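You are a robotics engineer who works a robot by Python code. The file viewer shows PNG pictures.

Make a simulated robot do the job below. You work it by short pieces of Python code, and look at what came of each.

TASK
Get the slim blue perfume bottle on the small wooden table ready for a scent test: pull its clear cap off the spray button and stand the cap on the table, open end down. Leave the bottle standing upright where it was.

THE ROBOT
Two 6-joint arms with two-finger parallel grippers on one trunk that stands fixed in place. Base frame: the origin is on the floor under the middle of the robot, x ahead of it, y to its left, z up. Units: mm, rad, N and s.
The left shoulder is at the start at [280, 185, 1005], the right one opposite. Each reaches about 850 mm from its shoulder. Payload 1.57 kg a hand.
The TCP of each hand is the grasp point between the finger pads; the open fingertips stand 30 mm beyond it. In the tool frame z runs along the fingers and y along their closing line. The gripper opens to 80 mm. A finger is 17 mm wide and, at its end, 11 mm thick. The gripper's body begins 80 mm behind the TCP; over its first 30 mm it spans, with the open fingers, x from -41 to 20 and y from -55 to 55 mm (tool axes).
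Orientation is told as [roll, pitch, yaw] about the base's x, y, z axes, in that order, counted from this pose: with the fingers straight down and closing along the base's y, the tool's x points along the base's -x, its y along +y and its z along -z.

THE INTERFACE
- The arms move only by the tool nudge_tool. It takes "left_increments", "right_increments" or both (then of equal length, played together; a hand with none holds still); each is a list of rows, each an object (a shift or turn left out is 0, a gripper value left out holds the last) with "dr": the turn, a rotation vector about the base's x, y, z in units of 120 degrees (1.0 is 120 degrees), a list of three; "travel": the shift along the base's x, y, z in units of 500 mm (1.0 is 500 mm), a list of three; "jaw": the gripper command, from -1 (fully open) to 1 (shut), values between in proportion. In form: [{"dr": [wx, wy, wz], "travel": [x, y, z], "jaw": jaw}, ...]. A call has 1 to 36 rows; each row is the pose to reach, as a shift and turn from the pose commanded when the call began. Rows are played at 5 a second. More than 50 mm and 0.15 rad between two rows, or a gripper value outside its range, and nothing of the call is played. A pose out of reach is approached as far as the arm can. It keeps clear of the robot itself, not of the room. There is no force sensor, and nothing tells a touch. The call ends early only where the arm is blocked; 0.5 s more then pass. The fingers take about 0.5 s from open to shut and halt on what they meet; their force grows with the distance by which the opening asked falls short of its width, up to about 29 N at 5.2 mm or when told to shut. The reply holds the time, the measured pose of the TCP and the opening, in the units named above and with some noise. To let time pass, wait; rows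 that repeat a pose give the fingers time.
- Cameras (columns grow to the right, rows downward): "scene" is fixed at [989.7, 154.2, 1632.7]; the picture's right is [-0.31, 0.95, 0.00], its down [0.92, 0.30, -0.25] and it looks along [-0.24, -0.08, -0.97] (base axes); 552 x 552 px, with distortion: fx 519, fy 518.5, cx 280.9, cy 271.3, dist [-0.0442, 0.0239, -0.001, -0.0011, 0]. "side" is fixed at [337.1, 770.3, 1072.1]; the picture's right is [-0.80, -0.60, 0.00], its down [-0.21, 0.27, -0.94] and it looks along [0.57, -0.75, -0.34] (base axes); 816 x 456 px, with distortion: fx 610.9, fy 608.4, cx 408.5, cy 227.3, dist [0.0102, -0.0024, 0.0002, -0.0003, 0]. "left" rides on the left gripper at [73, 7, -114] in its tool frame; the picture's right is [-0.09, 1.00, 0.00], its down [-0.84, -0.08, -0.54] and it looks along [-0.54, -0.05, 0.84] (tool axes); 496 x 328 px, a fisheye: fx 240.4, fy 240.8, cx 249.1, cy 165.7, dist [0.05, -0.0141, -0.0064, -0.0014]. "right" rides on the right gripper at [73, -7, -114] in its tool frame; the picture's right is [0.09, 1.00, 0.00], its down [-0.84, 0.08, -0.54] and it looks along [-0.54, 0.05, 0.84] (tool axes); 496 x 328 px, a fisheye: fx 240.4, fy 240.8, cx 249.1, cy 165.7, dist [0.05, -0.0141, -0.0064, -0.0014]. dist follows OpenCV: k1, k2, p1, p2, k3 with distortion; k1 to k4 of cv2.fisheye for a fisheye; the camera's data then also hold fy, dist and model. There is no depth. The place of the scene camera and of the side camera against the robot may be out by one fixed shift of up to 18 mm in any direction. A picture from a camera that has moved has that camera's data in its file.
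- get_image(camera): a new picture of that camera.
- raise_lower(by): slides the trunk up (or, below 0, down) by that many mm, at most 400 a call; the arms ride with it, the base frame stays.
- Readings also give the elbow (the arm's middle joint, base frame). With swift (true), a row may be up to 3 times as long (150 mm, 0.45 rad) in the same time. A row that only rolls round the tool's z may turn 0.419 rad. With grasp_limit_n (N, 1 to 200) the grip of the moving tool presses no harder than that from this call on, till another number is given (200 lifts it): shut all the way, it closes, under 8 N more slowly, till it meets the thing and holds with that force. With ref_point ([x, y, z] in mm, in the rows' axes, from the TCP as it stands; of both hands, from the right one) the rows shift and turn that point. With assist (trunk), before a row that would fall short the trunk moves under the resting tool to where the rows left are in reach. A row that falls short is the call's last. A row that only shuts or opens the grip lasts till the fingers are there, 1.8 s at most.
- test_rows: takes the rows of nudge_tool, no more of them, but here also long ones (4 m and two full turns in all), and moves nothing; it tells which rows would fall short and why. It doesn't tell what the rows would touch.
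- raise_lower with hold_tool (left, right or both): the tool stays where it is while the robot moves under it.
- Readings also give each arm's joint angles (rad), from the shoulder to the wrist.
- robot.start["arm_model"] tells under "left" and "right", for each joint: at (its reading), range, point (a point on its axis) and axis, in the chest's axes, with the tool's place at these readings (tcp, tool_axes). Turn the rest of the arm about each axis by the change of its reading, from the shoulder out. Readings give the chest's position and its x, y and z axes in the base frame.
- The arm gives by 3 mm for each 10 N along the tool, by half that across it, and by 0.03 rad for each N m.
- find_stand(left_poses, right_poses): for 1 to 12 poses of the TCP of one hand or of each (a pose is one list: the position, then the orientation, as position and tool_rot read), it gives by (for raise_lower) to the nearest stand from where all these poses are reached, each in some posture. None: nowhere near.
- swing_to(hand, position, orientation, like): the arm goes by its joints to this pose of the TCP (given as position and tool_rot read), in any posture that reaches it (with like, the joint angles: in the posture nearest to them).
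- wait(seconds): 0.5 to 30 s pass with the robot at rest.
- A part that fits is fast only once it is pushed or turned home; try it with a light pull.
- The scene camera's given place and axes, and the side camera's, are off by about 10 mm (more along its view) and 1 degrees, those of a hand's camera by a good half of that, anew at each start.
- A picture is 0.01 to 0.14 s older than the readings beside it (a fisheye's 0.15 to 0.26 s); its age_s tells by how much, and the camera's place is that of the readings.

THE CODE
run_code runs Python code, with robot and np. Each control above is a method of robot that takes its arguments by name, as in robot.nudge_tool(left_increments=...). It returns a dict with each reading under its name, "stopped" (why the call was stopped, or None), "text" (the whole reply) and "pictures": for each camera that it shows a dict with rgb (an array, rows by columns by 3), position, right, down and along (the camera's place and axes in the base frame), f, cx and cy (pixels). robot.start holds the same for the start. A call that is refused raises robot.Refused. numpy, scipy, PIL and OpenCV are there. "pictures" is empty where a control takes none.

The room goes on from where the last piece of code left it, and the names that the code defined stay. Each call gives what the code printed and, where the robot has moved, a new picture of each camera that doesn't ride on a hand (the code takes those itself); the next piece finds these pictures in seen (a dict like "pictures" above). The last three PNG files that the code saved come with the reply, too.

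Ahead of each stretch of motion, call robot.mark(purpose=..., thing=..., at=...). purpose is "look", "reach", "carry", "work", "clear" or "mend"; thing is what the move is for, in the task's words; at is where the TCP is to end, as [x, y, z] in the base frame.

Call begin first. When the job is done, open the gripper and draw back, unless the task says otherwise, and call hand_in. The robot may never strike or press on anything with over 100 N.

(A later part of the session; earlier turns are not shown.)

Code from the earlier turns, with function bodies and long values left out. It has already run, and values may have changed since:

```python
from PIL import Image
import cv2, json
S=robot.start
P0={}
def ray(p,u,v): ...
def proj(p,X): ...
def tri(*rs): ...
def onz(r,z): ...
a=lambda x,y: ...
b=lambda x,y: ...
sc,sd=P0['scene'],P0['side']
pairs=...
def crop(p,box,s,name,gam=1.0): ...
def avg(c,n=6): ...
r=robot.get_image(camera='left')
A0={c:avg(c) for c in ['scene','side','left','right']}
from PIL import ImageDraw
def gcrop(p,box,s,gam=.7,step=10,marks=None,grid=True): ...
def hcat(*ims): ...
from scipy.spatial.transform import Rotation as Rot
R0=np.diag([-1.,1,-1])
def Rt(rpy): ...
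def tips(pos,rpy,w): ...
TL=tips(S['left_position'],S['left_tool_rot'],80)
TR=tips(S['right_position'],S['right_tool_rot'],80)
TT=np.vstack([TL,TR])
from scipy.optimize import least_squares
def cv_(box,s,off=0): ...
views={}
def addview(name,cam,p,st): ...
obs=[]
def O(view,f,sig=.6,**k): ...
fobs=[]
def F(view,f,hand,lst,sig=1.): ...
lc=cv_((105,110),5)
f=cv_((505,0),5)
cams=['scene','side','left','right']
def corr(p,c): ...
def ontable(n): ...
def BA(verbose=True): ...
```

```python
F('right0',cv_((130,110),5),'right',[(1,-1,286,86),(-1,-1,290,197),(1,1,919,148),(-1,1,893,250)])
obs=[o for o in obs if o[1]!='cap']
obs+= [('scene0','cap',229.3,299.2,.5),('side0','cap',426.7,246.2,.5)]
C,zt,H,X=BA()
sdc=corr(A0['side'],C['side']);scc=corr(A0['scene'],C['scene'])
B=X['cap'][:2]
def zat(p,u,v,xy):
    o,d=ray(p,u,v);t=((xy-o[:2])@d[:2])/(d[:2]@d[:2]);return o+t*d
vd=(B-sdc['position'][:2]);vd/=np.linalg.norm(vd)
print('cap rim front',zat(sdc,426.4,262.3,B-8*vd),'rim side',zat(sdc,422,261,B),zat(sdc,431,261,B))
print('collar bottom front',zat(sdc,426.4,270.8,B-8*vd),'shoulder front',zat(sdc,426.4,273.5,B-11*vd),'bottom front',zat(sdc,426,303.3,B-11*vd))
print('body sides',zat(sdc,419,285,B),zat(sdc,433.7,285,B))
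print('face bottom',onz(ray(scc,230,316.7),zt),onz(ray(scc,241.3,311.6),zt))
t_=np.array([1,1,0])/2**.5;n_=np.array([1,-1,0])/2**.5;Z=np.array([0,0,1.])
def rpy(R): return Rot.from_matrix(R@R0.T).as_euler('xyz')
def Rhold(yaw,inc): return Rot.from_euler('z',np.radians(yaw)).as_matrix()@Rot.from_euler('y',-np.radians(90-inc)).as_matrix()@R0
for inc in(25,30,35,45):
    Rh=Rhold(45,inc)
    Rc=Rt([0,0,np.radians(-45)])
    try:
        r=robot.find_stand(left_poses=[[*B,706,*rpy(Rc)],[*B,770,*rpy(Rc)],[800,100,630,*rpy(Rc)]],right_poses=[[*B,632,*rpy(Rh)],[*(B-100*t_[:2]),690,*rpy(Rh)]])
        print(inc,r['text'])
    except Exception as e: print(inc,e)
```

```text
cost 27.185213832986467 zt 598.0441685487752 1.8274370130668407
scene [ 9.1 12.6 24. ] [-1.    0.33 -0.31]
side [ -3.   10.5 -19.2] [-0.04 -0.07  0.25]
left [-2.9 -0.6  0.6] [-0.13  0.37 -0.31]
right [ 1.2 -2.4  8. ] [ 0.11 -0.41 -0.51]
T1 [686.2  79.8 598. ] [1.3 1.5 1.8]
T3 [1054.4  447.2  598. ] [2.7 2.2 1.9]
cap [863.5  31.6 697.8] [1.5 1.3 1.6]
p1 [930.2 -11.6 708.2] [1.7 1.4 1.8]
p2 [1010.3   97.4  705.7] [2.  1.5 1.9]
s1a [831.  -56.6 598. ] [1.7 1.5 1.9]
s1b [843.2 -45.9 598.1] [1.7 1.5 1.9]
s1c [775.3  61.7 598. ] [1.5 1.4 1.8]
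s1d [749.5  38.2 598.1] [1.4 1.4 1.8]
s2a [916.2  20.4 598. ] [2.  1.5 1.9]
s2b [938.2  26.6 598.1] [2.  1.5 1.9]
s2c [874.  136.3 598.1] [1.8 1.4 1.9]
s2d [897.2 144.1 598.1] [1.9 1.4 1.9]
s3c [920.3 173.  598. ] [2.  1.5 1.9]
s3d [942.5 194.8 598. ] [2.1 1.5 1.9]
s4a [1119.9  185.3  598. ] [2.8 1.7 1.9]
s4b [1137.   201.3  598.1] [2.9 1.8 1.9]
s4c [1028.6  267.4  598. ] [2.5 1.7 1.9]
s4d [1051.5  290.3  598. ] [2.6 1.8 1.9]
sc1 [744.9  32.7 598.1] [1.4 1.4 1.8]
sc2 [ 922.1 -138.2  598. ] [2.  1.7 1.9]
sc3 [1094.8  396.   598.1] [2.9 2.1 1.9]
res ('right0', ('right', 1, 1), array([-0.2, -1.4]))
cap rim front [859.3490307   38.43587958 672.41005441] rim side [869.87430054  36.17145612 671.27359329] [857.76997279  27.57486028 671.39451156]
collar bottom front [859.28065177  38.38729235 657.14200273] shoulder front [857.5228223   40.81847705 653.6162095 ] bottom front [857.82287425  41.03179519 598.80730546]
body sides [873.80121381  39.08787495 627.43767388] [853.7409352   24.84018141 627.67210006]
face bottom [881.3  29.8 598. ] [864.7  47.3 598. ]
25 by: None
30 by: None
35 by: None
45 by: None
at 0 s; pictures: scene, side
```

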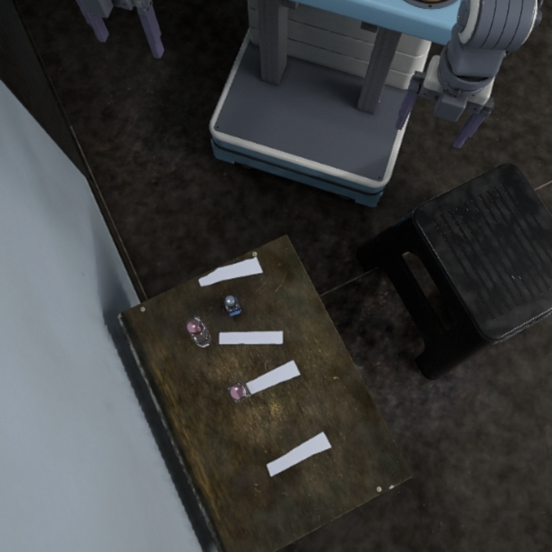

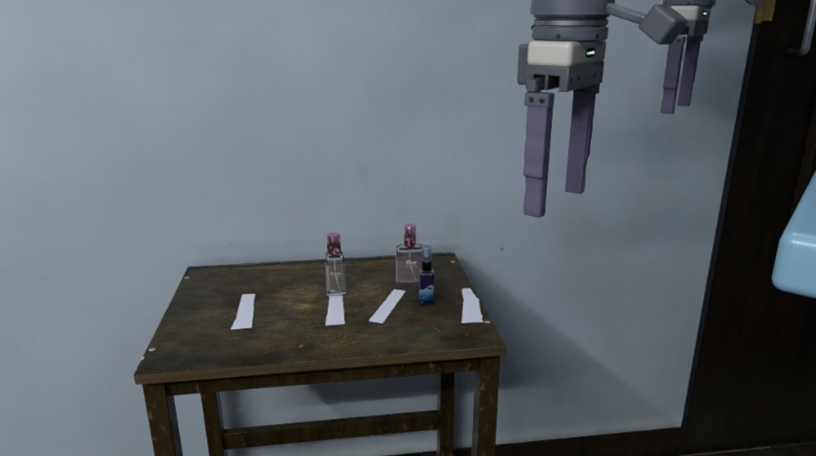

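```python
AM=S['arm_model']
def fk(h,q,chest,allp=False):
    m=AM[h];R=np.eye(3);t=np.zeros(3);pts=[]
    for i in range(7):
        ax=np.array(m['axis'][i],float);p=np.array(m['point'][i],float)
        pts.append(R@p+t+chest)
        if np.linalg.norm(ax)<.5: continue
        Ri=Rot.from_rotvec(ax/np.linalg.norm(ax)*(q[i]-m['at'][i])).as_matrix()
        t=t+R@(p-Ri@p);R=R@Ri
    P=R@np.array(m['tcp'])+t+chest;RR=R@np.array(m['tool_axes']).T
    return (P,RR,np.array(pts)) if allp else (P,RR)
def ik(h,P,R,chest,q0):
    rg=np.array(AM[h]['range']);idx=[0,1,3,4,5,6]
    def full(x): q=np.zeros(7);q[idx]=x;return q
    def res(x):
        p,r=fk(h,full(x),chest);return np.r_[p-P,200*Rot.from_matrix(r@R.T).as_rotvec()]
    s=least_squares(res,np.clip(np.array(q0)[idx],rg[idx,0]+1e-3,rg[idx,1]-1e-3),bounds=(rg[idx,0],rg[idx,1]))
    return full(s.x),np.linalg.norm(s.fun)
ch0=np.array(S['chest position'])
qL0=S['left_joint angles'];qR0=S['right_joint angles']
for dz in(0,-50,-100,-150,-200,-250):
    ch=ch0+[0,0,dz];print('dz',dz)
    for P in([*B,706],[*B,750],[800,100,615]):
        q,e=ik('left',np.array(P),Rc,ch,qL0);print('  L',np.round(P),q.round(2),round(e,1))
    for inc in(30,45):
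      for back in (0,80):
        Rh=Rhold(45,inc)
        q,e=ik('right',np.array([*B,632])-back*Rh[:,2],Rh,ch,qR0);print('  R',inc,back,q.round(2),round(e,1))
for nm,kw in dict(L1=dict(left_poses=[[*B,706,*rpy(Rc)]]),L2=dict(left_poses=[[*B,750,*rpy(Rc)]]),L3=dict(left_poses=[[800,100,615,*rpy(Rc)]]),R30=dict(right_poses=[[*B,632,*rpy(Rhold(45,30))]]),R45=dict(right_poses=[[*B,632,*rpy(Rhold(45,45))]])).items():
    print(nm,robot.find_stand(**kw)['text'])
print(rpy(Rhold(45,30)),rpy(Rc))
```

```text
dz 0
  L [863.  32. 706.] [-0.26  1.36  0.    0.7   0.    1.08 -0.53] 0.0
  L [863.  32. 750.] [-0.26  1.27  0.    0.75  0.    1.12 -0.53] 0.0
  L [800 100 615] [-0.16  1.31  0.    1.21  0.    0.62 -0.62] 0.0
  R 30 0 [-0.17  1.44  0.    1.4  -0.75 -0.81  0.24] 0.0
  R 30 80 [-0.07  1.27  0.    1.75 -0.77 -0.95  0.1 ] 0.0
  R 45 0 [-0.22  1.35  0.    1.37 -0.99 -0.47  0.51] 0.0
  R 45 80 [-0.15  1.12  0.    1.71 -0.91 -0.56  0.35] 0.0
dz -50
  L [863.  32. 706.] [-0.26  1.25  0.    0.76  0.    1.13 -0.53] 0.0
  L [863.  32. 750.] [-0.26  1.18  0.    0.76  0.    1.2  -0.53] 0.0
  L [800 100 615] [-0.16  1.18  0.    1.29  0.    0.67 -0.62] 0.0
  R 30 0 [-0.17  1.29  0.    1.53 -0.77 -0.8   0.25] 0.0
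  R 30 80 [-0.07  1.12  0.    1.85 -0.79 -0.92  0.14] 0.0
  R 45 0 [-0.22  1.21  0.    1.47 -1.04 -0.46  0.57] 0.0
  R 45 80 [-0.15  0.99  0.    1.78 -1.   -0.52  0.45] 0.0
dz -100
  L [863.  32. 706.] [-0.26  1.17  0.    0.76  0.    1.21 -0.53] 0.0
  L [863.  32. 750.] [-0.26  1.12  0.    0.71  0.    1.31 -0.53] 0.0
  L [800 100 615] [-0.16  1.06  0.    1.35  0.    0.73 -0.62] 0.0
  R 30 0 [-0.17  1.16  0.    1.62 -0.79 -0.77  0.3 ] 0.0
  R 30 80 [-0.07  0.98  0.    1.92 -0.83 -0.87  0.2 ] 0.0
  R 45 0 [-0.22  1.08  0.    1.55  2.    0.43 -2.46] 0.0
  R 45 80 [-0.15  0.86  0.    1.82  2.    0.48 -2.53] 0.0
dz -150
  L [863.  32. 706.] [-0.26  1.12  0.    0.7   0.    1.33 -0.53] 0.0
  L [863.  32. 750.] [-0.26  1.1   0.    0.59  0.    1.46 -0.53] 0.0
  L [800 100 615] [-0.16  0.96  0.    1.37  0.    0.81 -0.62] 0.0
  R 30 0 [-0.17  1.02  0.    1.7  -0.84 -0.73  0.36] 0.0
  R 30 80 [-0.07  0.84  0.    1.97  2.25  0.81 -2.84] 0.0
  R 45 0 [-0.22  0.96  0.    1.59  1.84  0.41 -2.28] 0.0
  R 45 80 [-0.15  0.74  0.    1.84  1.8   0.45 -2.3 ] 0.0
dz -200
  L [863.  32. 706.] [-0.26  1.1   0.    0.57  0.    1.48 -0.53] 0.0
  L [863.  32. 750.] [-0.26  1.19  0.    0.23  0.    1.72 -0.53] 1.1
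  L [800 100 615] [-0.16  0.87  0.    1.36  0.    0.91 -0.62] 0.0
  R 30 0 [-0.17  0.9   0.    1.74  2.22  0.67 -2.68] 0.0
  R 30 80 [-0.07  0.7   0.    2.   -0.98 -0.75  0.42] 0.0
  R 45 0 [-0.22  0.85  0.    1.61  1.62  0.39 -2.05] 0.0
  R 45 80 [-0.15  0.63  0.    1.83  1.54  0.43 -2.02] 0.0
dz -250
  L [863.  32. 706.] [-0.26  1.18  0.    0.23  0.    1.73 -0.53] 2.3
  L [863.  32. 750.] [-0.26  1.11  0.    0.23  0.    1.76 -0.53] 11.7
  L [800 100 615] [-0.16  0.79  0.    1.33  0.    1.02 -0.62] 0.0
  R 30 0 [-0.17  0.78  0.    1.76  2.11  0.62 -2.54] 0.0
  R 30 80 [-0.07  0.58  0.    1.99  2.03  0.68 -2.55] 0.0
  R 45 0 [-0.22  0.75  0.    1.61  1.36  0.4  -1.77] 0.0
  R 45 80 [-0.15  0.53  0.    1.79  1.27  0.46 -1.72] 0.0
L1 by: None
L2 by: None
L3 by: -100.0
R30 by: -100.0
R45 by: -100.0
[ 2.77555756e-16 -1.04719755e+00  7.85398163e-01] [ 0.          0.         -0.78539816]
at 0 s; pictures: scene, side
```

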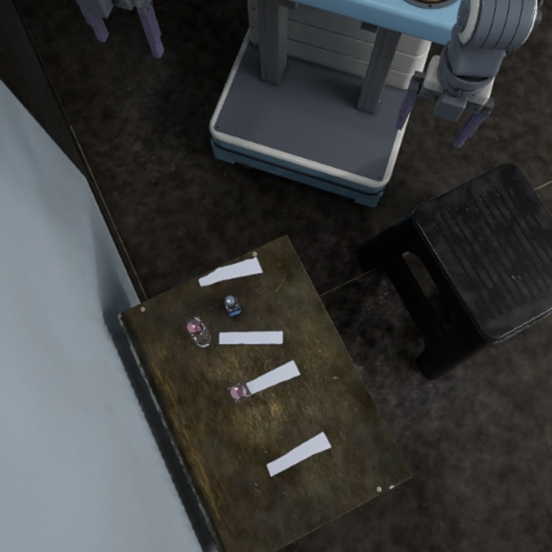

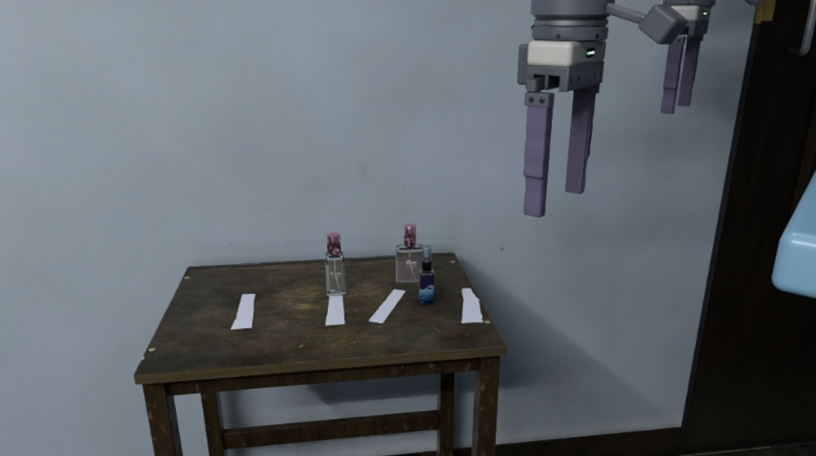

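```python
cmd={h:[np.array(S[h+'_position'],float),Rt(S[h+'_tool_rot'])] for h in('left','right')}
def jaw(w): return float(np.clip(1-w/40.,-1,1))
def row(h,P,R,w=None):
    d=dict(travel=[float(x) for x in (np.array(P)-cmd[h][0])/500],dr=[float(x) for x in Rot.from_matrix(R@cmd[h][1].T).as_rotvec()/np.radians(120)])
    if w is not None: d['jaw']=jaw(w)
    return d
r=robot.test_rows(left_increments=[row('left',[*B,780],Rc),row('left',[*B,706],Rc),row('left',[*B,745],Rc),row('left',[800,100,680],Rc),row('left',[800,100,632],Rc)]);print(r['text'])
Rh=Rhold(45,30)
r=robot.test_rows(right_increments=[row('right',np.array([*B,632])-100*Rh[:,2],Rh),row('right',[*B,632],Rh)]);print(r['text'])
for lean in (5,10,15,20,30):
    Rl=Rot.from_rotvec(np.radians(lean)*np.array([-.26,-.966,0])).as_matrix()@Rc
    print(lean,Rl[:,2].round(2),robot.find_stand(left_poses=[[*B,706,*rpy(Rl)],[*B,745,*rpy(Rl)]])['text'])
```

```text
every row is in reach
right hand would fall short: row 1 (row 1: joint 6 at its end (1 is at the shoulder); short by 44.0 mm and 0.14 rad; another posture of the arm reaches the last pose; with assist the robot looks for a place from which the rows are in reach)
5 [ 0.08 -0.02 -1.  ] by: 0.0
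10 [ 0.17 -0.05 -0.98] by: 0.0
15 [ 0.25 -0.07 -0.97] by: 0.0
20 [ 0.33 -0.09 -0.94] by: 0.0
30 [ 0.48 -0.13 -0.87] by: 0.0
at 0 s; pictures: scene, side
```

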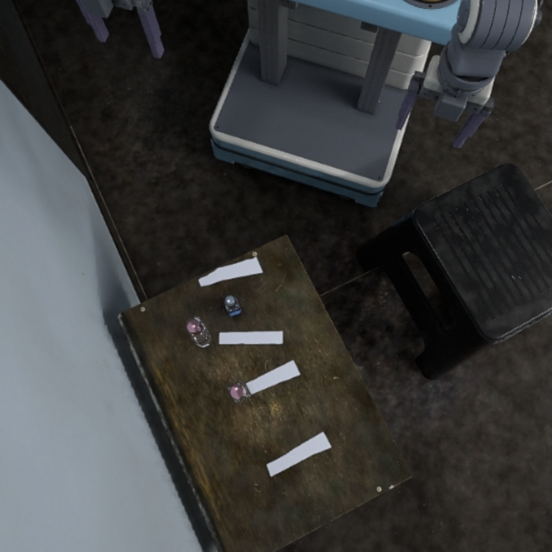

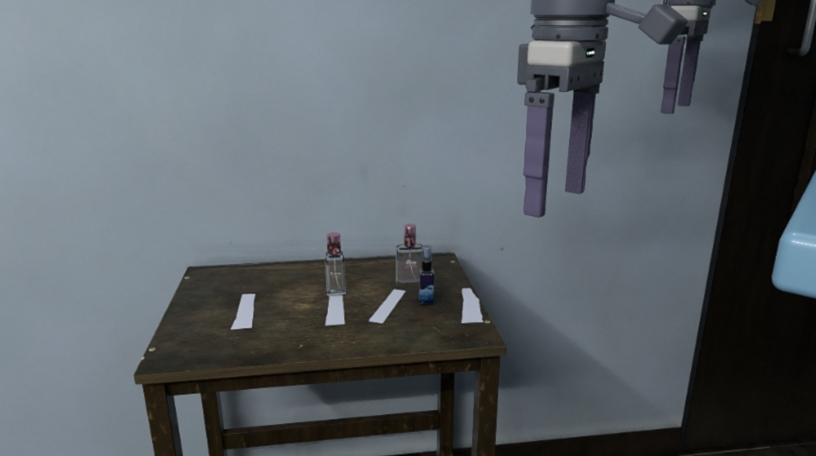

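```python
def ease(s): return s*s*(3-2*s)
def ease2(s): return .5*s+.5*ease(s)
Rh=Rhold(45,30)
G=np.array([*B,630.])-12*Rh[:,2]
PreR=G-70*Rh[:,2]
PreL=np.array([*B,765.])
qR1,e=ik('right',PreR,Rh,ch0,[-.07,1.27,0,1.75,-.77,-.95,.1]);print(PreR,qR1,e)
N=18
pathR=[];pathL=[]
p0,r0=fk('right',qR0,ch0)
for i in range(1,N+1):
    s=ease2(i/N)
    q=np.array(qR0)+(qR1-qR0)*s
    P,R,pts=fk('right',q,ch0,True)
    pathR.append((P,R))
    PL=cmd['left'][0]+(PreL-cmd['left'][0])*np.array([s,s,s**1.6])
    RL=Rt([0,0,np.radians(-45)*s]);pathL.append((PL,RL))
    print(i,P.round(),np.degrees(rpy(R)).round(),'tip t,n',((P+30*R[:,2]-[*B,0])@np.array([t_,n_,Z]).T).round(),q.round(2)[4:],'L',PL.round())
rowsR=[row('right',P,R,80-(80-56)*min(1,(i+1)/12)) for i,(P,R) in enumerate(pathR)]
rowsL=[row('left',P,R,80-(80-40)*min(1,(i+1)/12)) for i,(P,R) in enumerate(pathL)]
def steps(path,h):
    pp=[tuple(cmd[h])]+[p[:2] for p in path]
    return max(np.linalg.norm(b_[0]-a_[0]) for a_,b_ in zip(pp,pp[1:])),max(Rot.from_matrix(b_[1]@a_[1].T).magnitude() for a_,b_ in zip(pp,pp[1:]))
print(steps(pathR,'right'),steps(pathL,'left'))
r=robot.test_rows(left_increments=rowsL+[row('left',PreL,Rc),row('left',[*B,708],Rc),row('left',[*B,750],Rc)],right_increments=rowsR+[row('right',G,Rh)]*3);print(r['text']);print({k:v for k,v in r.items() if k!='pictures'})
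```

```text
[813.2555828  -18.66386247 671.        ] [-0.07167013  1.2689188   0.          1.75049538 -0.76647423 -0.95696665
  0.09774403] 1.3549046156604934e-12
1 [ 588. -218.  939.] [-1. -2.  1.] tip t,n [-371.  -17.  909.] [-0.02  0.81 -0.09] L [562. 252. 920.]
2 [ 609. -222.  929.] [-3. -4.  2.] tip t,n [-359.    2.  899.] [-0.06  0.74 -0.09] L [574. 243. 918.]
3 [ 633. -226.  917.] [-4. -7.  4.] tip t,n [-344.   23.  888.] [-0.09  0.65 -0.08] L [589. 232. 915.]
4 [ 660. -227.  904.] [ -6. -10.   6.] tip t,n [-325.   45.  874.] [-0.13  0.56 -0.07] L [606. 220. 911.]
5 [ 688. -227.  888.] [ -8. -13.   9.] tip t,n [-303.   66.  859.] [-0.18  0.45 -0.05] L [624. 206. 905.]
6 [ 717. -223.  871.] [ -9. -17.  13.] tip t,n [-279.   85.  843.] [-0.23  0.33 -0.04] L [644. 192. 898.]
7 [ 745. -215.  853.] [-10. -21.  16.] tip t,n [-252.  100.  825.] [-0.28  0.21 -0.03] L [665. 177. 890.]
8 [ 771. -204.  833.] [-11. -25.  20.] tip t,n [-223.  111.  806.] [-0.33  0.09 -0.02] L [686. 161. 880.]
9 [ 794. -189.  812.] [-12. -29.  24.] tip t,n [-194.  117.  787.] [-0.38 -0.04 -0.  ] L [707. 146. 869.]
10 [ 812. -170.  791.] [-12. -33.  29.] tip t,n [-165.  117.  767.] [-0.44 -0.17  0.01] L [729. 130. 857.]
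11 [ 826. -149.  771.] [-12. -37.  33.] tip t,n [-138.  111.  747.] [-0.49 -0.29  0.03] L [750. 114. 845.]
12 [ 835. -127.  751.] [-11. -41.  36.] tip t,n [-114.  100.  728.] [-0.54 -0.41  0.04] L [771.  99. 832.]
13 [ 839. -104.  732.] [-10. -45.  39.] tip t,n [-93.  86. 711.] [-0.59 -0.53  0.05] L [791.  85. 819.]
14 [838. -82. 715.] [ -9. -48.  42.] tip t,n [-77.  68. 695.] [-0.63 -0.64  0.06] L [809.  71. 806.]
15 [834. -62. 701.] [ -7. -52.  44.] tip t,n [-64.  49. 682.] [-0.67 -0.74  0.07] L [826.  59. 794.]
16 [828. -45. 688.] [ -5. -55.  45.] tip t,n [-55.  31. 671.] [-0.71 -0.82  0.08] L [841.  48. 783.]
17 [820. -30. 678.] [ -2. -58.  45.] tip t,n [-49.  14. 662.] [-0.74 -0.9   0.09] L [853.  39. 773.]
18 [813. -19. 671.] [ -0. -60.  45.] tip t,n [-45.   0. 656.] [-0.77 -0.96  0.1 ] L [863.  32. 765.]
(np.float64(34.58330695920143), 0.09994696433855225) (np.float64(29.259171135361896), 0.05440686865784795)
every row is in reach
{'stopped': None, 'text': 'every row is in reach', 'every row is in reach': ''}
at 0 s; pictures: scene, side
```

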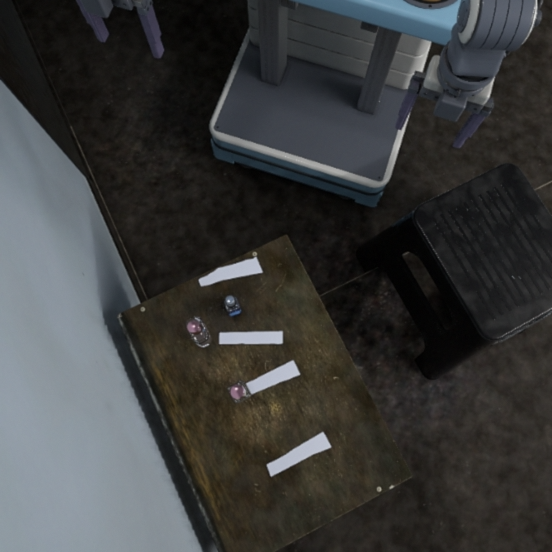

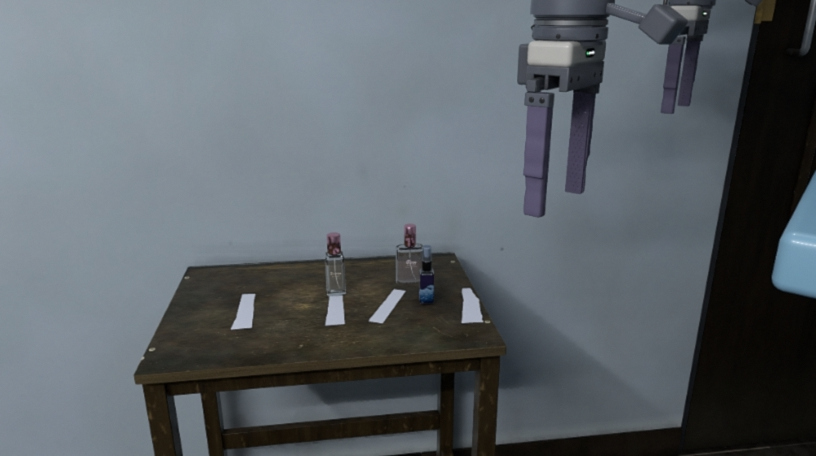

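```python
def bez(pts,s):
    pts=[np.array(p,float) for p in pts]
    while len(pts)>1: pts=[a_*(1-s)+b_*s for a_,b_ in zip(pts,pts[1:])]
    return pts[0]
pathR=[];q=np.array(qR0,float)
for i in range(1,N+1):
    s=ease2(i/N)
    Pd=bez([cmd['right'][0],PreR-120*Rh[:,2]+[0,0,20],PreR],s)
    qw=np.array(qR0)[4:]+(qR1[4:]-np.array(qR0)[4:])*s
    def full(x): return np.r_[x[0],x[1],0,x[2],qw]
    so=least_squares(lambda x:fk('right',full(x),ch0)[0]-Pd,q[[0,1,3]]);q=full(so.x)
    P,R=fk('right',q,ch0);pathR.append((P,R,80-24*min(1,i/12)))
    print(i,P.round(),np.degrees(rpy(R)).round(),q.round(2))
pathL=[(p[0],p[1],80-40*min(1,(i+1)/12)) for i,p in enumerate(pathL)]
def rows(h,path): return [row(h,*p) for p in path]
def play(L=None,R=None,test=True,**kw):
    k={}
    if L: k['left_increments']=rows('left',L)
    if R: k['right_increments']=rows('right',R)
    if test:
        t=robot.test_rows(**k)['text']
        if t.strip()!='every row is in reach': print('NOT PLAYED',t);return None
    r=robot.nudge_tool(**k,**kw)
    if L: cmd['left']=[np.array(L[-1][0],float),L[-1][1]]
    if R: cmd['right']=[np.array(R[-1][0],float),R[-1][1]]
    print(r['text']);return r
print(steps(pathR,'right'))
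robot.mark(purpose='reach',thing='slim blue perfume bottle (right hand) and its clear cap (left hand)',at=[float(x) for x in PreR])
r1=play(pathL,pathR)
if r1:
    A1={c:avg(c) for c in cams}
    gcrop(A1['left'],(0,0,496,328),2,grid=False).save('a.png');gcrop(A1['right'],(0,0,496,328),2,grid=False).save('b.png')
```

```text
1 [ 581. -206.  935.] [-1. -1.  3.] [ 0.06  0.07  0.    2.24 -0.02  0.81 -0.09]
2 [ 594. -197.  919.] [-2. -2.  7.] [ 0.01  0.12  0.    2.24 -0.06  0.74 -0.09]
3 [ 610. -185.  902.] [-4. -3. 11.] [-0.04  0.18  0.    2.24 -0.09  0.65 -0.08]
4 [ 626. -173.  883.] [-5. -5. 15.] [-0.08  0.25  0.    2.24 -0.13  0.56 -0.07]
5 [ 644. -160.  862.] [-6. -8. 19.] [-0.12  0.32  0.    2.23 -0.18  0.45 -0.05]
6 [ 662. -146.  841.] [ -7. -10.  23.] [-0.14  0.39  0.    2.22 -0.23  0.33 -0.04]
7 [ 681. -132.  820.] [ -8. -13.  27.] [-0.16  0.47  0.    2.2  -0.28  0.21 -0.03]
8 [ 698. -118.  800.] [ -8. -17.  31.] [-0.17  0.55  0.    2.18 -0.33  0.09 -0.02]
9 [ 716. -104.  780.] [ -8. -21.  34.] [-0.18  0.63  0.    2.16 -0.38 -0.04 -0.  ]
10 [732. -91. 762.] [ -8. -25.  36.] [-0.17  0.71  0.    2.13 -0.44 -0.17  0.01]
11 [747. -78. 744.] [ -7. -30.  39.] [-0.16  0.79  0.    2.1  -0.49 -0.29  0.03]
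12 [761. -66. 729.] [ -6. -35.  40.] [-0.15  0.87  0.    2.05 -0.54 -0.41  0.04]
13 [774. -56. 715.] [ -5. -39.  42.] [-0.13  0.95  0.    2.01 -0.59 -0.53  0.05]
14 [785. -46. 702.] [ -4. -44.  43.] [-0.12  1.02  0.    1.96 -0.63 -0.64  0.06]
15 [794. -37. 692.] [ -3. -49.  44.] [-0.1   1.09  0.    1.91 -0.67 -0.74  0.07]
16 [802. -30. 683.] [ -2. -53.  44.] [-0.09  1.16  0.    1.85 -0.71 -0.82  0.08]
17 [808. -23. 676.] [ -1. -57.  45.] [-0.08  1.22  0.    1.8  -0.74 -0.9   0.09]
18 [813. -19. 671.] [ -0. -60.  45.] [-0.07  1.27  0.    1.75 -0.77 -0.96  0.1 ]
(np.float64(31.10617341554805), 0.09192880464500153)
clock: 4.2
left_position: [864.5, 32.7, 767.7]
left_tool_rot: [0.001, 0.001, -0.788]
left_width: 40.3
left_joint angles: [-0.255, 1.248, 0.0, 0.73, 0.0, 1.166, -0.532]
left_elbow: [589.7, 102.5, 1075.2]
right_position: [812.2, -18.9, 671.9]
right_tool_rot: [-0.003, -1.047, 0.791]
right_width: 55.9
right_joint angles: [-0.073, 1.271, 0.0, 1.745, -0.77, -0.955, 0.099]
right_elbow: [605.3, -161.0, 1069.9]
left joints allow a turn about the tool's z of: [2.443, -3.491]
right joints allow a turn about the tool's z of: [2.793, -2.967]
trunk travel left (down, up): [-600.0, 390.0]
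chest position: [281.5, 0.2, 1004.4]
chest axes: [[1.0, 0.0, -0.0001], [0.0, 1.0, 0.0], [0.0001, 0.0, 1.0]]
at 4 s; pictures: scene, side, a.png, b.png
```

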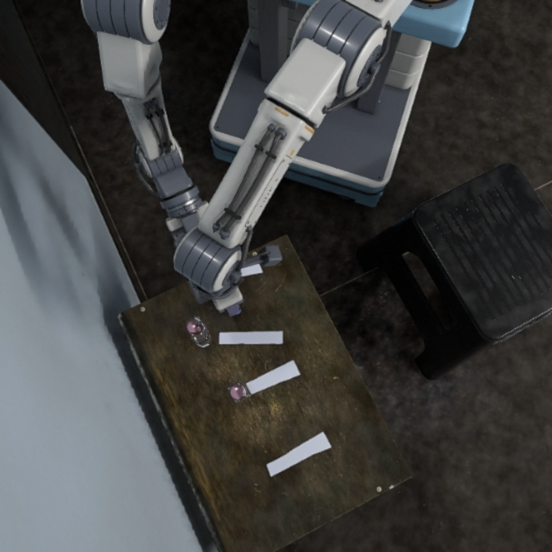

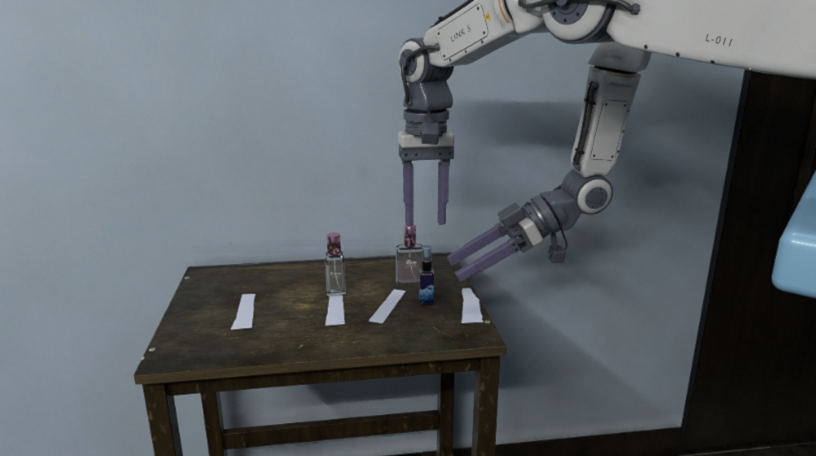

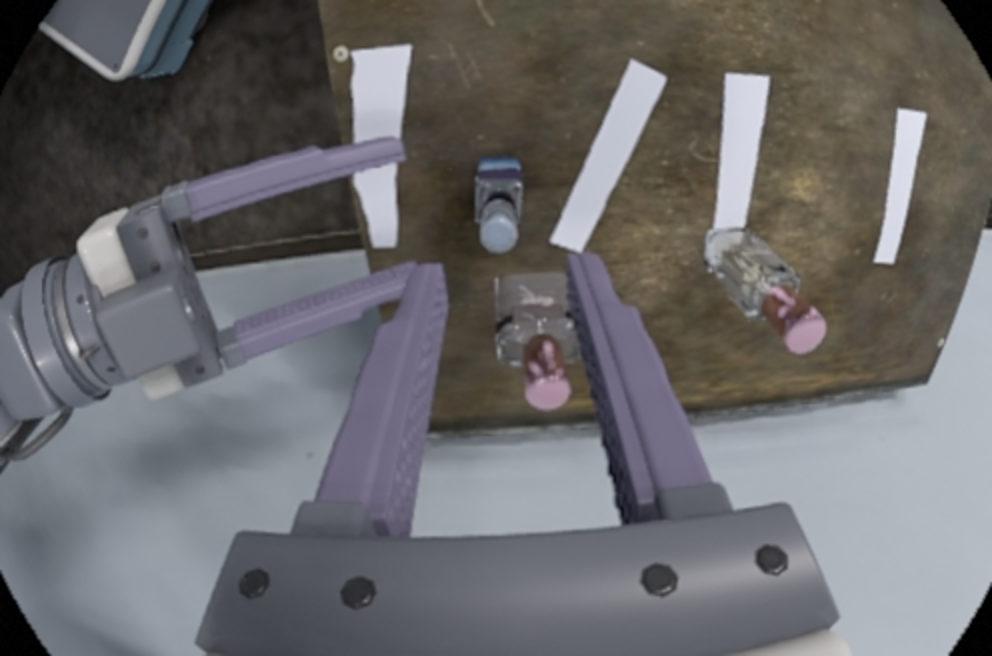

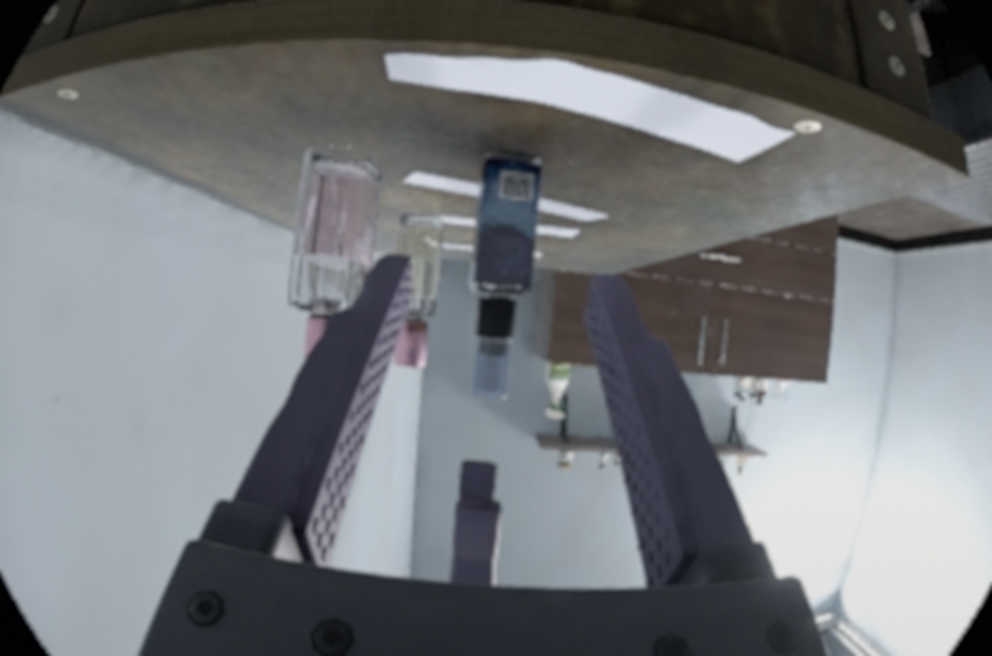

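```python
st1={k:v for k,v in r1.items() if k!='pictures'}
for c in cams: addview(c+'1',c,A1[c],st1)
Q={c:corr(A1[c],C[c]) for c in cams}
allX=np.array(list(X.values()))
TL=tips(st1['left_position'],st1['left_tool_rot'],st1['left_width'])[::2];TR=tips(st1['right_position'],st1['right_tool_rot'],st1['right_width'])[::2]
M=np.vstack([allX,TL,TR])
gcrop(A1['left'],(160,10,400,210),5,marks=proj(Q['left'],M)).save('a.png')
gcrop(A1['right'],(180,15,420,255),5,marks=proj(Q['right'],M)).save('b.png')
gcrop(A1['side'],(390,190,490,310),9,marks=proj(Q['side'],M)).save('c.png')
print(A1['left']['position'],A1['right']['position'])
print(np.array(st1['left_position'])+Rt(st1['left_tool_rot'])@[73,7,-114],np.array(st1['right_position'])+Rt(st1['right_tool_rot'])@[73,-7,-114])
print(np.array(S['left_position'])+Rt(S['left_tool_rot'])@[73,7,-114],A0['left']['position'],np.array(S['right_position'])+Rt(S['right_tool_rot'])@[73,-7,-114],A0['right']['position'])
```

```text
[817.5  89.  882.6] [ 721.1 -118.6  664.7]
[817.97790103  89.22852308 881.77988598] [ 721.83814714 -119.74893346  665.71710687]
[ 478.4929225   266.54099294 1034.292943  ] [ 478.1  265.9 1036.5] [ 497.42117986 -221.28687888 1061.46588599] [ 497.5 -221.  1061.6]
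at 4 s; pictures: a.png, b.png, c.png
```

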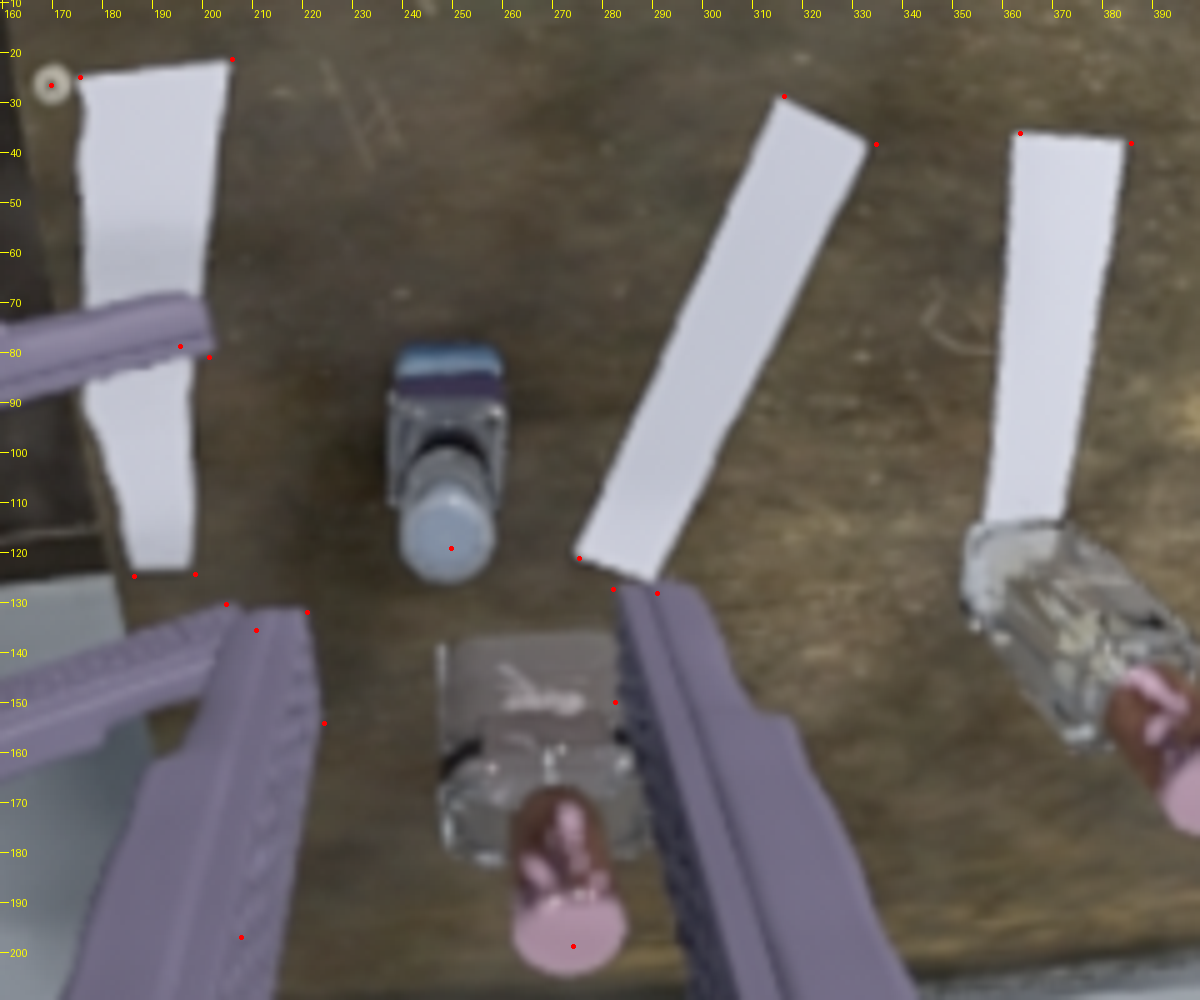

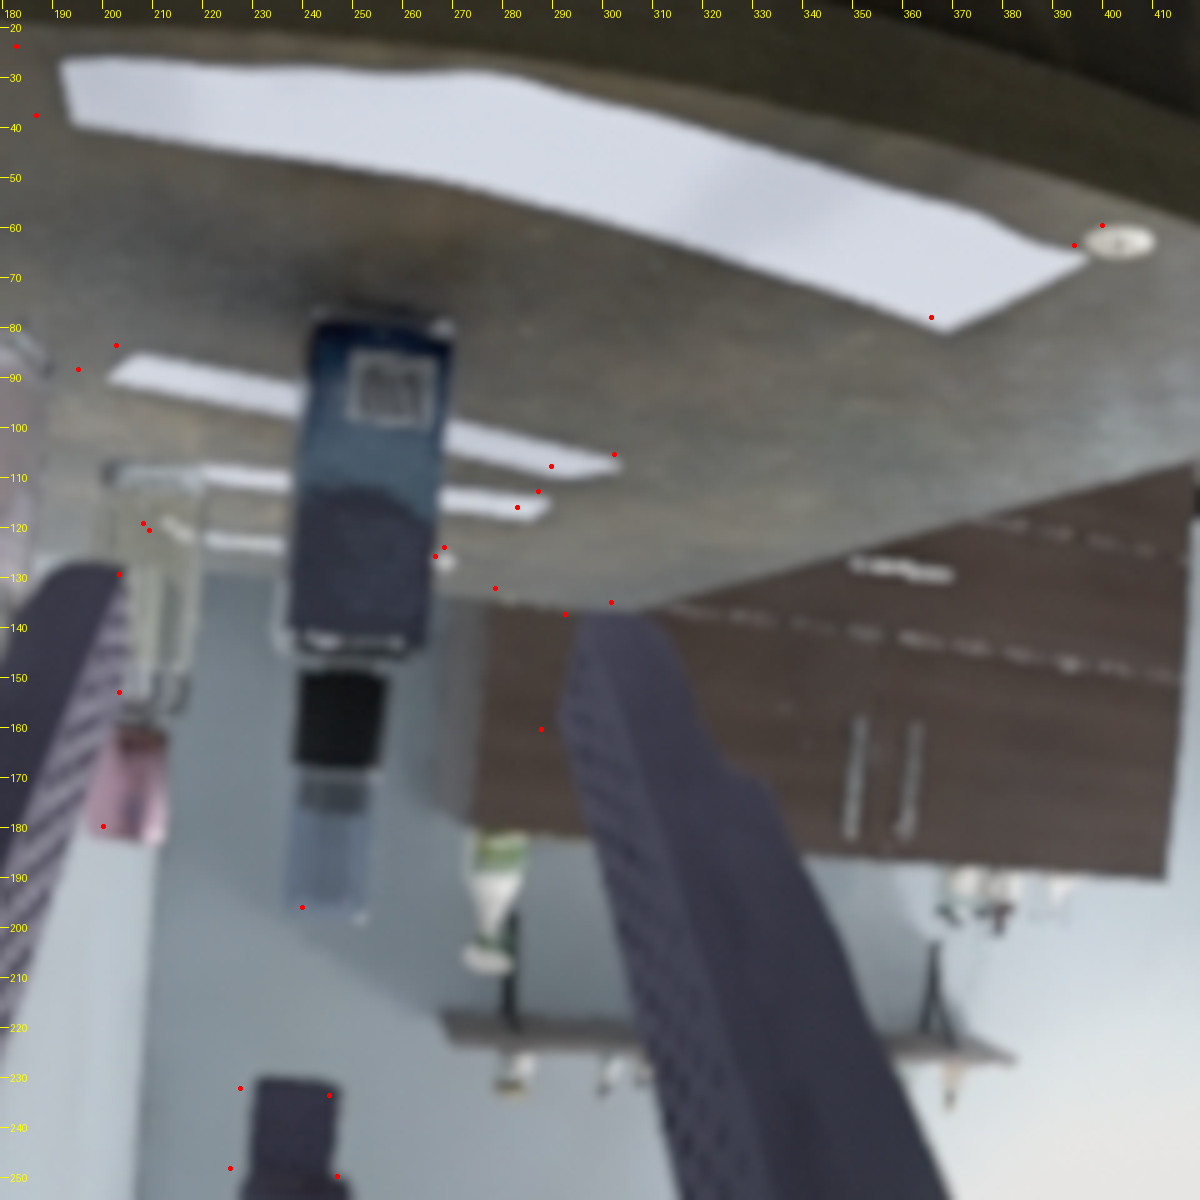

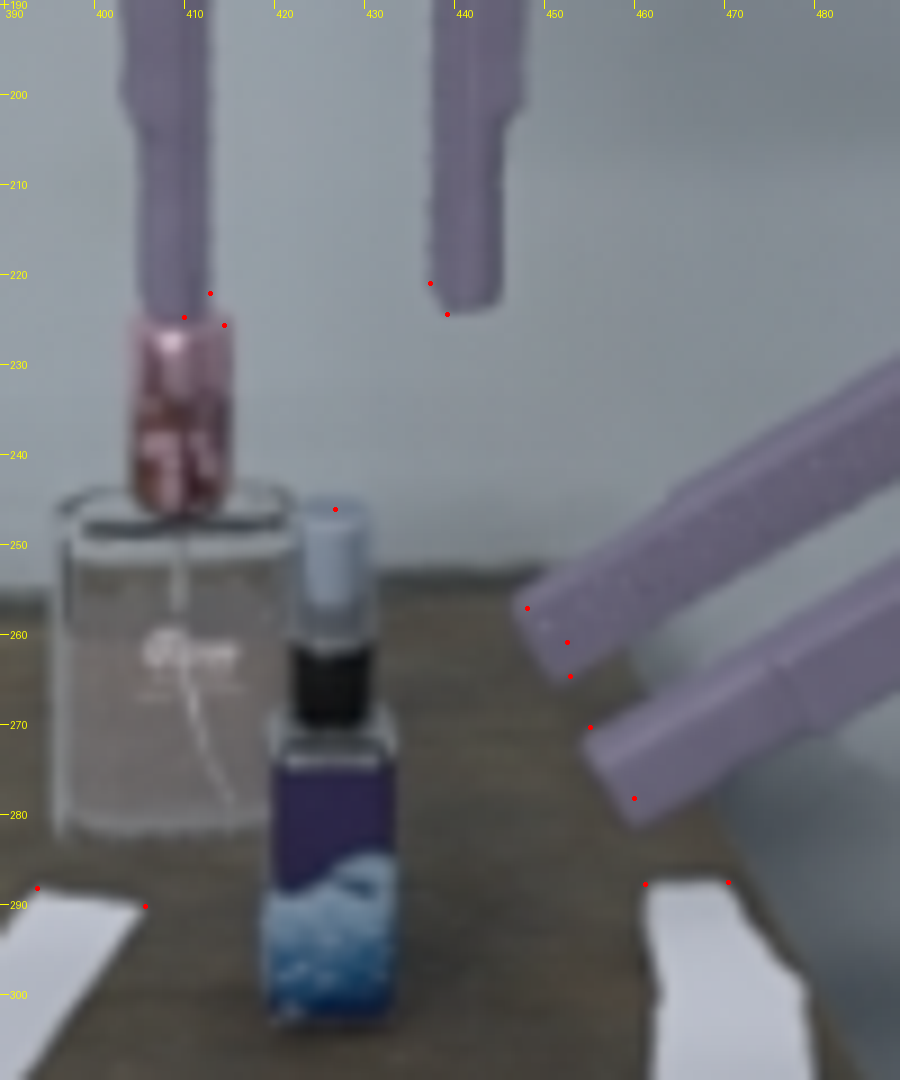

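```python
l1=cv_((160,10),5);r1c=cv_((180,15),5);s1c_=cv_((390,190),9)
O('left1',l1,sc1=(52,84),s1d=(78,76),s1c=(232,59),s1a=(130,571),s1b=(193,570),s2c=(779,93),s2d=(870,144),s2a=(572,553),s3c=(1013,129),s3d=(1128,140),cap=(447,537),p1=(569,932))
O('left1',cv_((0,0),2),sig=.8,s4a=(874,262),s4b=(893,264),s4c=(898,108),s4d=(926,113),p2=(804,333))
O('right1',r1c,s1a=(59,61),s1b=(73,125),s1c=(947,334),s1d=(1092,257),sc1=(1120,241),s2a=(137,352),s2b=(104,380),s2c=(626,465),cap=(325,917))
O('right1',cv_((0,0),2),sig=.8,sc2=(67,94))
F('left1',l1,'left',[(1,-1,309,609),(-1,-1,323,712),(1,1,617,586)])
F('right1',r1c,'right',[(1,-1,124,566),(1,1,581,611),(-1,1,556,710)])
F('right1',r1c,'left',[(-1,-1,256,1077),(1,-1,341,1084)],sig=1.5)
F('left1',l1,'right',[(-1,1,215,351),(1,-1,232,601)],sig=1.5)
F('side1',s1c_,'right',[(-1,-1,511,601),(1,-1,560,684)],sig=.8)
F('side1',s1c_,'left',[(-1,-1,429,285),(1,-1,446,313)],sig=.8)
states={'0':S,'1':st1}
nom={}
for h,sg in(('left',1),('right',-1)):
    Ms=[Rt(states[k][h+'_tool_rot']).T@np.stack([views[h+k]['p'][a_] for a_ in('right','down','along')],1) for k in states]
    nom[h]=(np.array([73,7*sg,-114.]),Rot.from_matrix(Ms).mean().as_matrix())
def handcam(p,h,P,R,c):
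    q=dict(p);q['position']=P+R@nom[h][0];q['right'],q['down'],q['along']=(R@nom[h][1]).T
    return corr(q,c)
def camtool(p,h):
    M=Rot.from_matrix(np.stack([p['right'],p['down'],p['along']],1)).as_matrix();R=M@nom[h][1].T
    return np.array(p['position'])-R@nom[h][0],R
def BA2(show=('cap',)):
    names=sorted({o[1] for o in obs})
    X0=[]
    for n in names:
        if n in X: X0.append(X[n]);continue
        rs=[ray(corr(views[o[0]]['p'],C[views[o[0]]['cam']]),o[2],o[3]) for o in obs if o[1]==n]
        X0.append(tri(*rs)[0] if len(rs)>1 else onz(rs[0],598))
    hk=[(h,k) for k in states for h in('left','right')]
    x0=np.concatenate([np.ravel([C[c] for c in cams]),[598.,8.5,30,0],np.zeros(6*len(hk)),np.ravel(X0)])
    def un(x):
        C={c:x[6*i:6*i+6] for i,c in enumerate(cams)}
        T={}
        for i,(h,k) in enumerate(hk):
            d=x[28+6*i:34+6*i];T[h,k]=(np.array(states[k][h+'_position'])+d[:3],Rot.from_rotvec(d[3:]).as_matrix()@Rt(states[k][h+'_tool_rot']))
        return C,x[24:28],T,dict(zip(names,x[28+6*len(hk):].reshape(-1,3)))
    def res(x,det=False):
        C,g,T,X=un(x);r=[];lab=[]
        for v,V in views.items():
            c=V['cam'];k=v[len(c):]
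            q=handcam(V['p'],c,*T[c,k],C[c]) if c in('left','right') else corr(V['p'],C[c])
            oo=[o for o in obs if o[0]==v]
            if oo:
                e=(proj(q,[X[o[1]] for o in oo])-[o[2:4] for o in oo]); r+=list((e/np.array([o[4] for o in oo])[:,None]).ravel()); lab+=[(v,o[1],k_.round(1)) for o,k_ in zip(oo,e)]
            for o in fobs:
                if o[0]!=v: continue
                h=o[1];Pt=T[h,k][0]+T[h,k][1]@[g[1]*o[2],(states[k][h+'_width']/2+g[3])*o[3],g[2]]
                e=proj(q,Pt)[0]-o[4:6]; r+=list(e/o[6]); lab.append((v,o[1:4],e.round(1)))
        if det: return lab
        for c in cams:
            s=(12,.015) if c in('scene','side') else (4,.007)
            r+=list(C[c][:3]/s[0])+list(C[c][3:]/s[1])
        r+=[(g[1]-8.5)/.7,(g[2]-30)/.7,g[3]/.5]
        for h,k in hk:
            for P,R in((np.array(states[k][h+'_position']),Rt(states[k][h+'_tool_rot'])),camtool(views[h+k]['p'],h)):
                r+=list((T[h,k][0]-P)/1.2)+list(Rot.from_matrix(T[h,k][1]@R.T).as_rotvec()/.004)
        r+=[(X[n][2]-g[0])/.4 for n in names if ontable(n)]
        return np.array(r)
    s=least_squares(res,x0,loss='soft_l1',f_scale=2,x_scale='jac')
    C2,g,T,X2=un(s.x)
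    print('cost',s.cost,'g',g.round(2))
    for c in C2: print(c,C2[c][:3].round(1),np.degrees(C2[c][3:]).round(2))
    for k in T: print(k,T[k][0].round(1),np.degrees(rpy(T[k][1])).round(2),'read',states[k[1]][k[0]+'_position'],camtool(views[k[0]+k[1]]['p'],k[0])[0].round(1))
    for n in show: print(n,X2[n].round(1))
    for l in res(s.x,True):
        if np.abs(l[2]).max()>1.2: print('res',l)
    return C2,g,T,X2
C,g,T,X=BA2(('cap','p1','s1c','s2c','s2a','T1'))
zt=g[0];B=X['cap'][:2]
qr=handcam(A1['right'],'right',*T['right','1'],C['right']);ql=handcam(A1['left'],'left',*T['left','1'],C['left'])
def onplane(r,P,n): o,d=r;return o+d*((P-o)@n)/(d@n)
B3=np.array([*B,0])
def tn(P): return ((P-B3)@np.array([t_,n_,Z]).T).round(1)
for nm,xy,off in [('body bottom L',(310,312),-12),('body bottom R',(457,320),-12),('body top L',(273,648),-12),('body top R',(428,655),-12),('collar bot L',(299,668),0),('collar bot R',(389,673),0),('collar top L',(292,766),0),('collar top R',(382,772),0),('cap top L',(281,912),0),('cap top R',(369,922),0)]:
    print(nm,tn(onplane(ray(qr,*r1c(*xy)),B3+off*t_,t_)))
for nm,xy,z in [('sh FL',(387,392),654),('sh FR',(509,394),654),('sh BL',(385,503),654),('bot FL',(398,346),zt),('bot FR',(501,346),zt),('cap L',(399,537),698),('cap R',(495,537),698)]:
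    print(nm,tn(onz(ray(ql,*l1(*xy)),z)))
```

```text
cost 76.72308589390457 g [600.53   8.14  30.12   0.83]
scene [ 8.9 14.9 26.9] [-0.7   0.41 -0.45]
side [ -2.5   8.6 -16.9] [-0.11  0.01  0.18]
left [-3.6  1.7 -4. ] [ 0.13  0.36 -0.43]
right [ 1.  -1.3  5.5] [ 0.27 -0.3  -0.53]
('left', '0') [551.1 258.9 921.7] [0.06 0.   0.01] read [551.5, 259.5, 920.3] [551.1 258.8 922.5]
('right', '0') [ 570.1 -213.6  947.6] [-0.05  0.04  0.06] read [570.3, -214.1, 947.4] [ 570.4 -214.   947.6]
('left', '1') [864.5  32.6 767.2] [-1.000e-02  8.000e-02 -4.507e+01] read [864.5, 32.7, 767.7] [864.   32.5 768.5]
('right', '1') [812.1 -18.6 672.1] [ -0.16 -59.94  45.33] read [812.2, -18.9, 671.9] [811.3 -17.6 670.8]
cap [860.7  32.8 700.6]
p1 [927.3 -10.1 709.4]
s1c [772.9  62.6 600.7]
s2c [871.  136.8 600.6]
s2a [912.7  21.  600.4]
T1 [684.   80.5 600.5]
res ('right1', ('right', -1, 1), array([-0. ,  1.3]))
res ('right1', ('left', -1, -1), array([-3. , 15.1]))
res ('right1', ('left', 1, -1), array([ 0.4, 15.3]))
body bottom L [-12.   11.8 602.8]
body bottom R [-12.  -11.9 601.5]
body top L [-12.   12.6 657.3]
body top R [-12.  -11.8 656.2]
collar bot L [  0.    8.2 659.8]
collar bot R [  0.   -6.8 659.2]
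collar top L [ -0.    7.9 676.1]
collar top R [  0.   -7.2 675.8]
cap top L [ -0.    7.7 700.8]
cap top R [ -0.   -7.3 701.3]
sh FL [-10.5 -13.7 654. ]
sh FR [ 13.1 -11.3 654. ]
sh BL [-13.4   9.2 654. ]
bot FL [-10.6 -11.5 600.5]
bot FR [ 13.6  -9.5 600.5]
cap L [-7.90e+00  1.00e-01  6.98e+02]
cap R [  7.8   1.4 698. ]
at 4 s; pictures: none, as the robot has not moved
```

```python
fobs=[(o[0],o[1],o[2],1,*o[4:]) if (o[0]=='right1' and o[1]=='left') else o for o in fobs]
C,g,T,X=BA2(('cap','p1','s1c','s2c','s2a','T1'))
zt=g[0];B=X['cap'][:2];B3=np.array([*B,0])
qr=handcam(A1['right'],'right',*T['right','1'],C['right']);ql=handcam(A1['left'],'left',*T['left','1'],C['left'])
def box(yaw,w=12,z0=None,z1=656.5):
    c,s=np.cos(np.radians(yaw)),np.sin(np.radians(yaw))
    return np.array([[B[0]+c*x-s*y,B[1]+s*x+c*y,z] for x in(-w,w) for y in(-w,w) for z in(zt,z1)])
ring=lambda z,r=7.6:np.array([[B[0]+r*np.cos(a_),B[1]+r*np.sin(a_),z] for a_ in np.linspace(0,6.28,12)])
M=np.vstack([box(41),ring(X['cap'][2]),ring(676)])
hcat(gcrop(A1['left'],(228,70,270,135),14,marks=proj(ql,M)),gcrop(A1['right'],(222,65,282,210),7,marks=proj(qr,M))).save('a.png')
```

```text
cost 39.42295753688358 g [600.04   8.17  29.97   0.74]
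scene [ 8.3 14.3 26.4] [-0.75  0.44 -0.42]
side [ -2.7   8.  -17.5] [-0.16  0.01  0.18]
left [-3.7  1.5 -3.1] [ 0.11  0.38 -0.39]
right [ 1.  -1.3  5.8] [ 0.3  -0.32 -0.51]
('left', '0') [551.2 258.9 921.7] [ 0.04 -0.    0.01] read [551.5, 259.5, 920.3] [551.1 258.8 922.5]
('right', '0') [ 570.1 -213.6  947.5] [-0.04  0.03  0.05] read [570.3, -214.1, 947.4] [ 570.4 -214.   947.6]
('left', '1') [864.2  32.7 767.8] [-1.000e-02  9.000e-02 -4.506e+01] read [864.5, 32.7, 767.7] [864.   32.5 768.5]
('right', '1') [812.3 -18.7 671.6] [ -0.18 -59.91  45.34] read [812.2, -18.9, 671.9] [811.3 -17.6 670.8]
cap [860.9  32.6 700. ]
p1 [927.6 -10.4 709.1]
s1c [773.2  62.4 600.2]
s2c [871.3 136.7 600.1]
s2a [913.   20.9 599.9]
T1 [684.1  80.4 600.1]
res ('side1', ('right', -1, -1), array([0.8, 1.3]))
res ('right1', ('right', -1, 1), array([-0. ,  1.4]))
at 4 s; pictures: a.png
```

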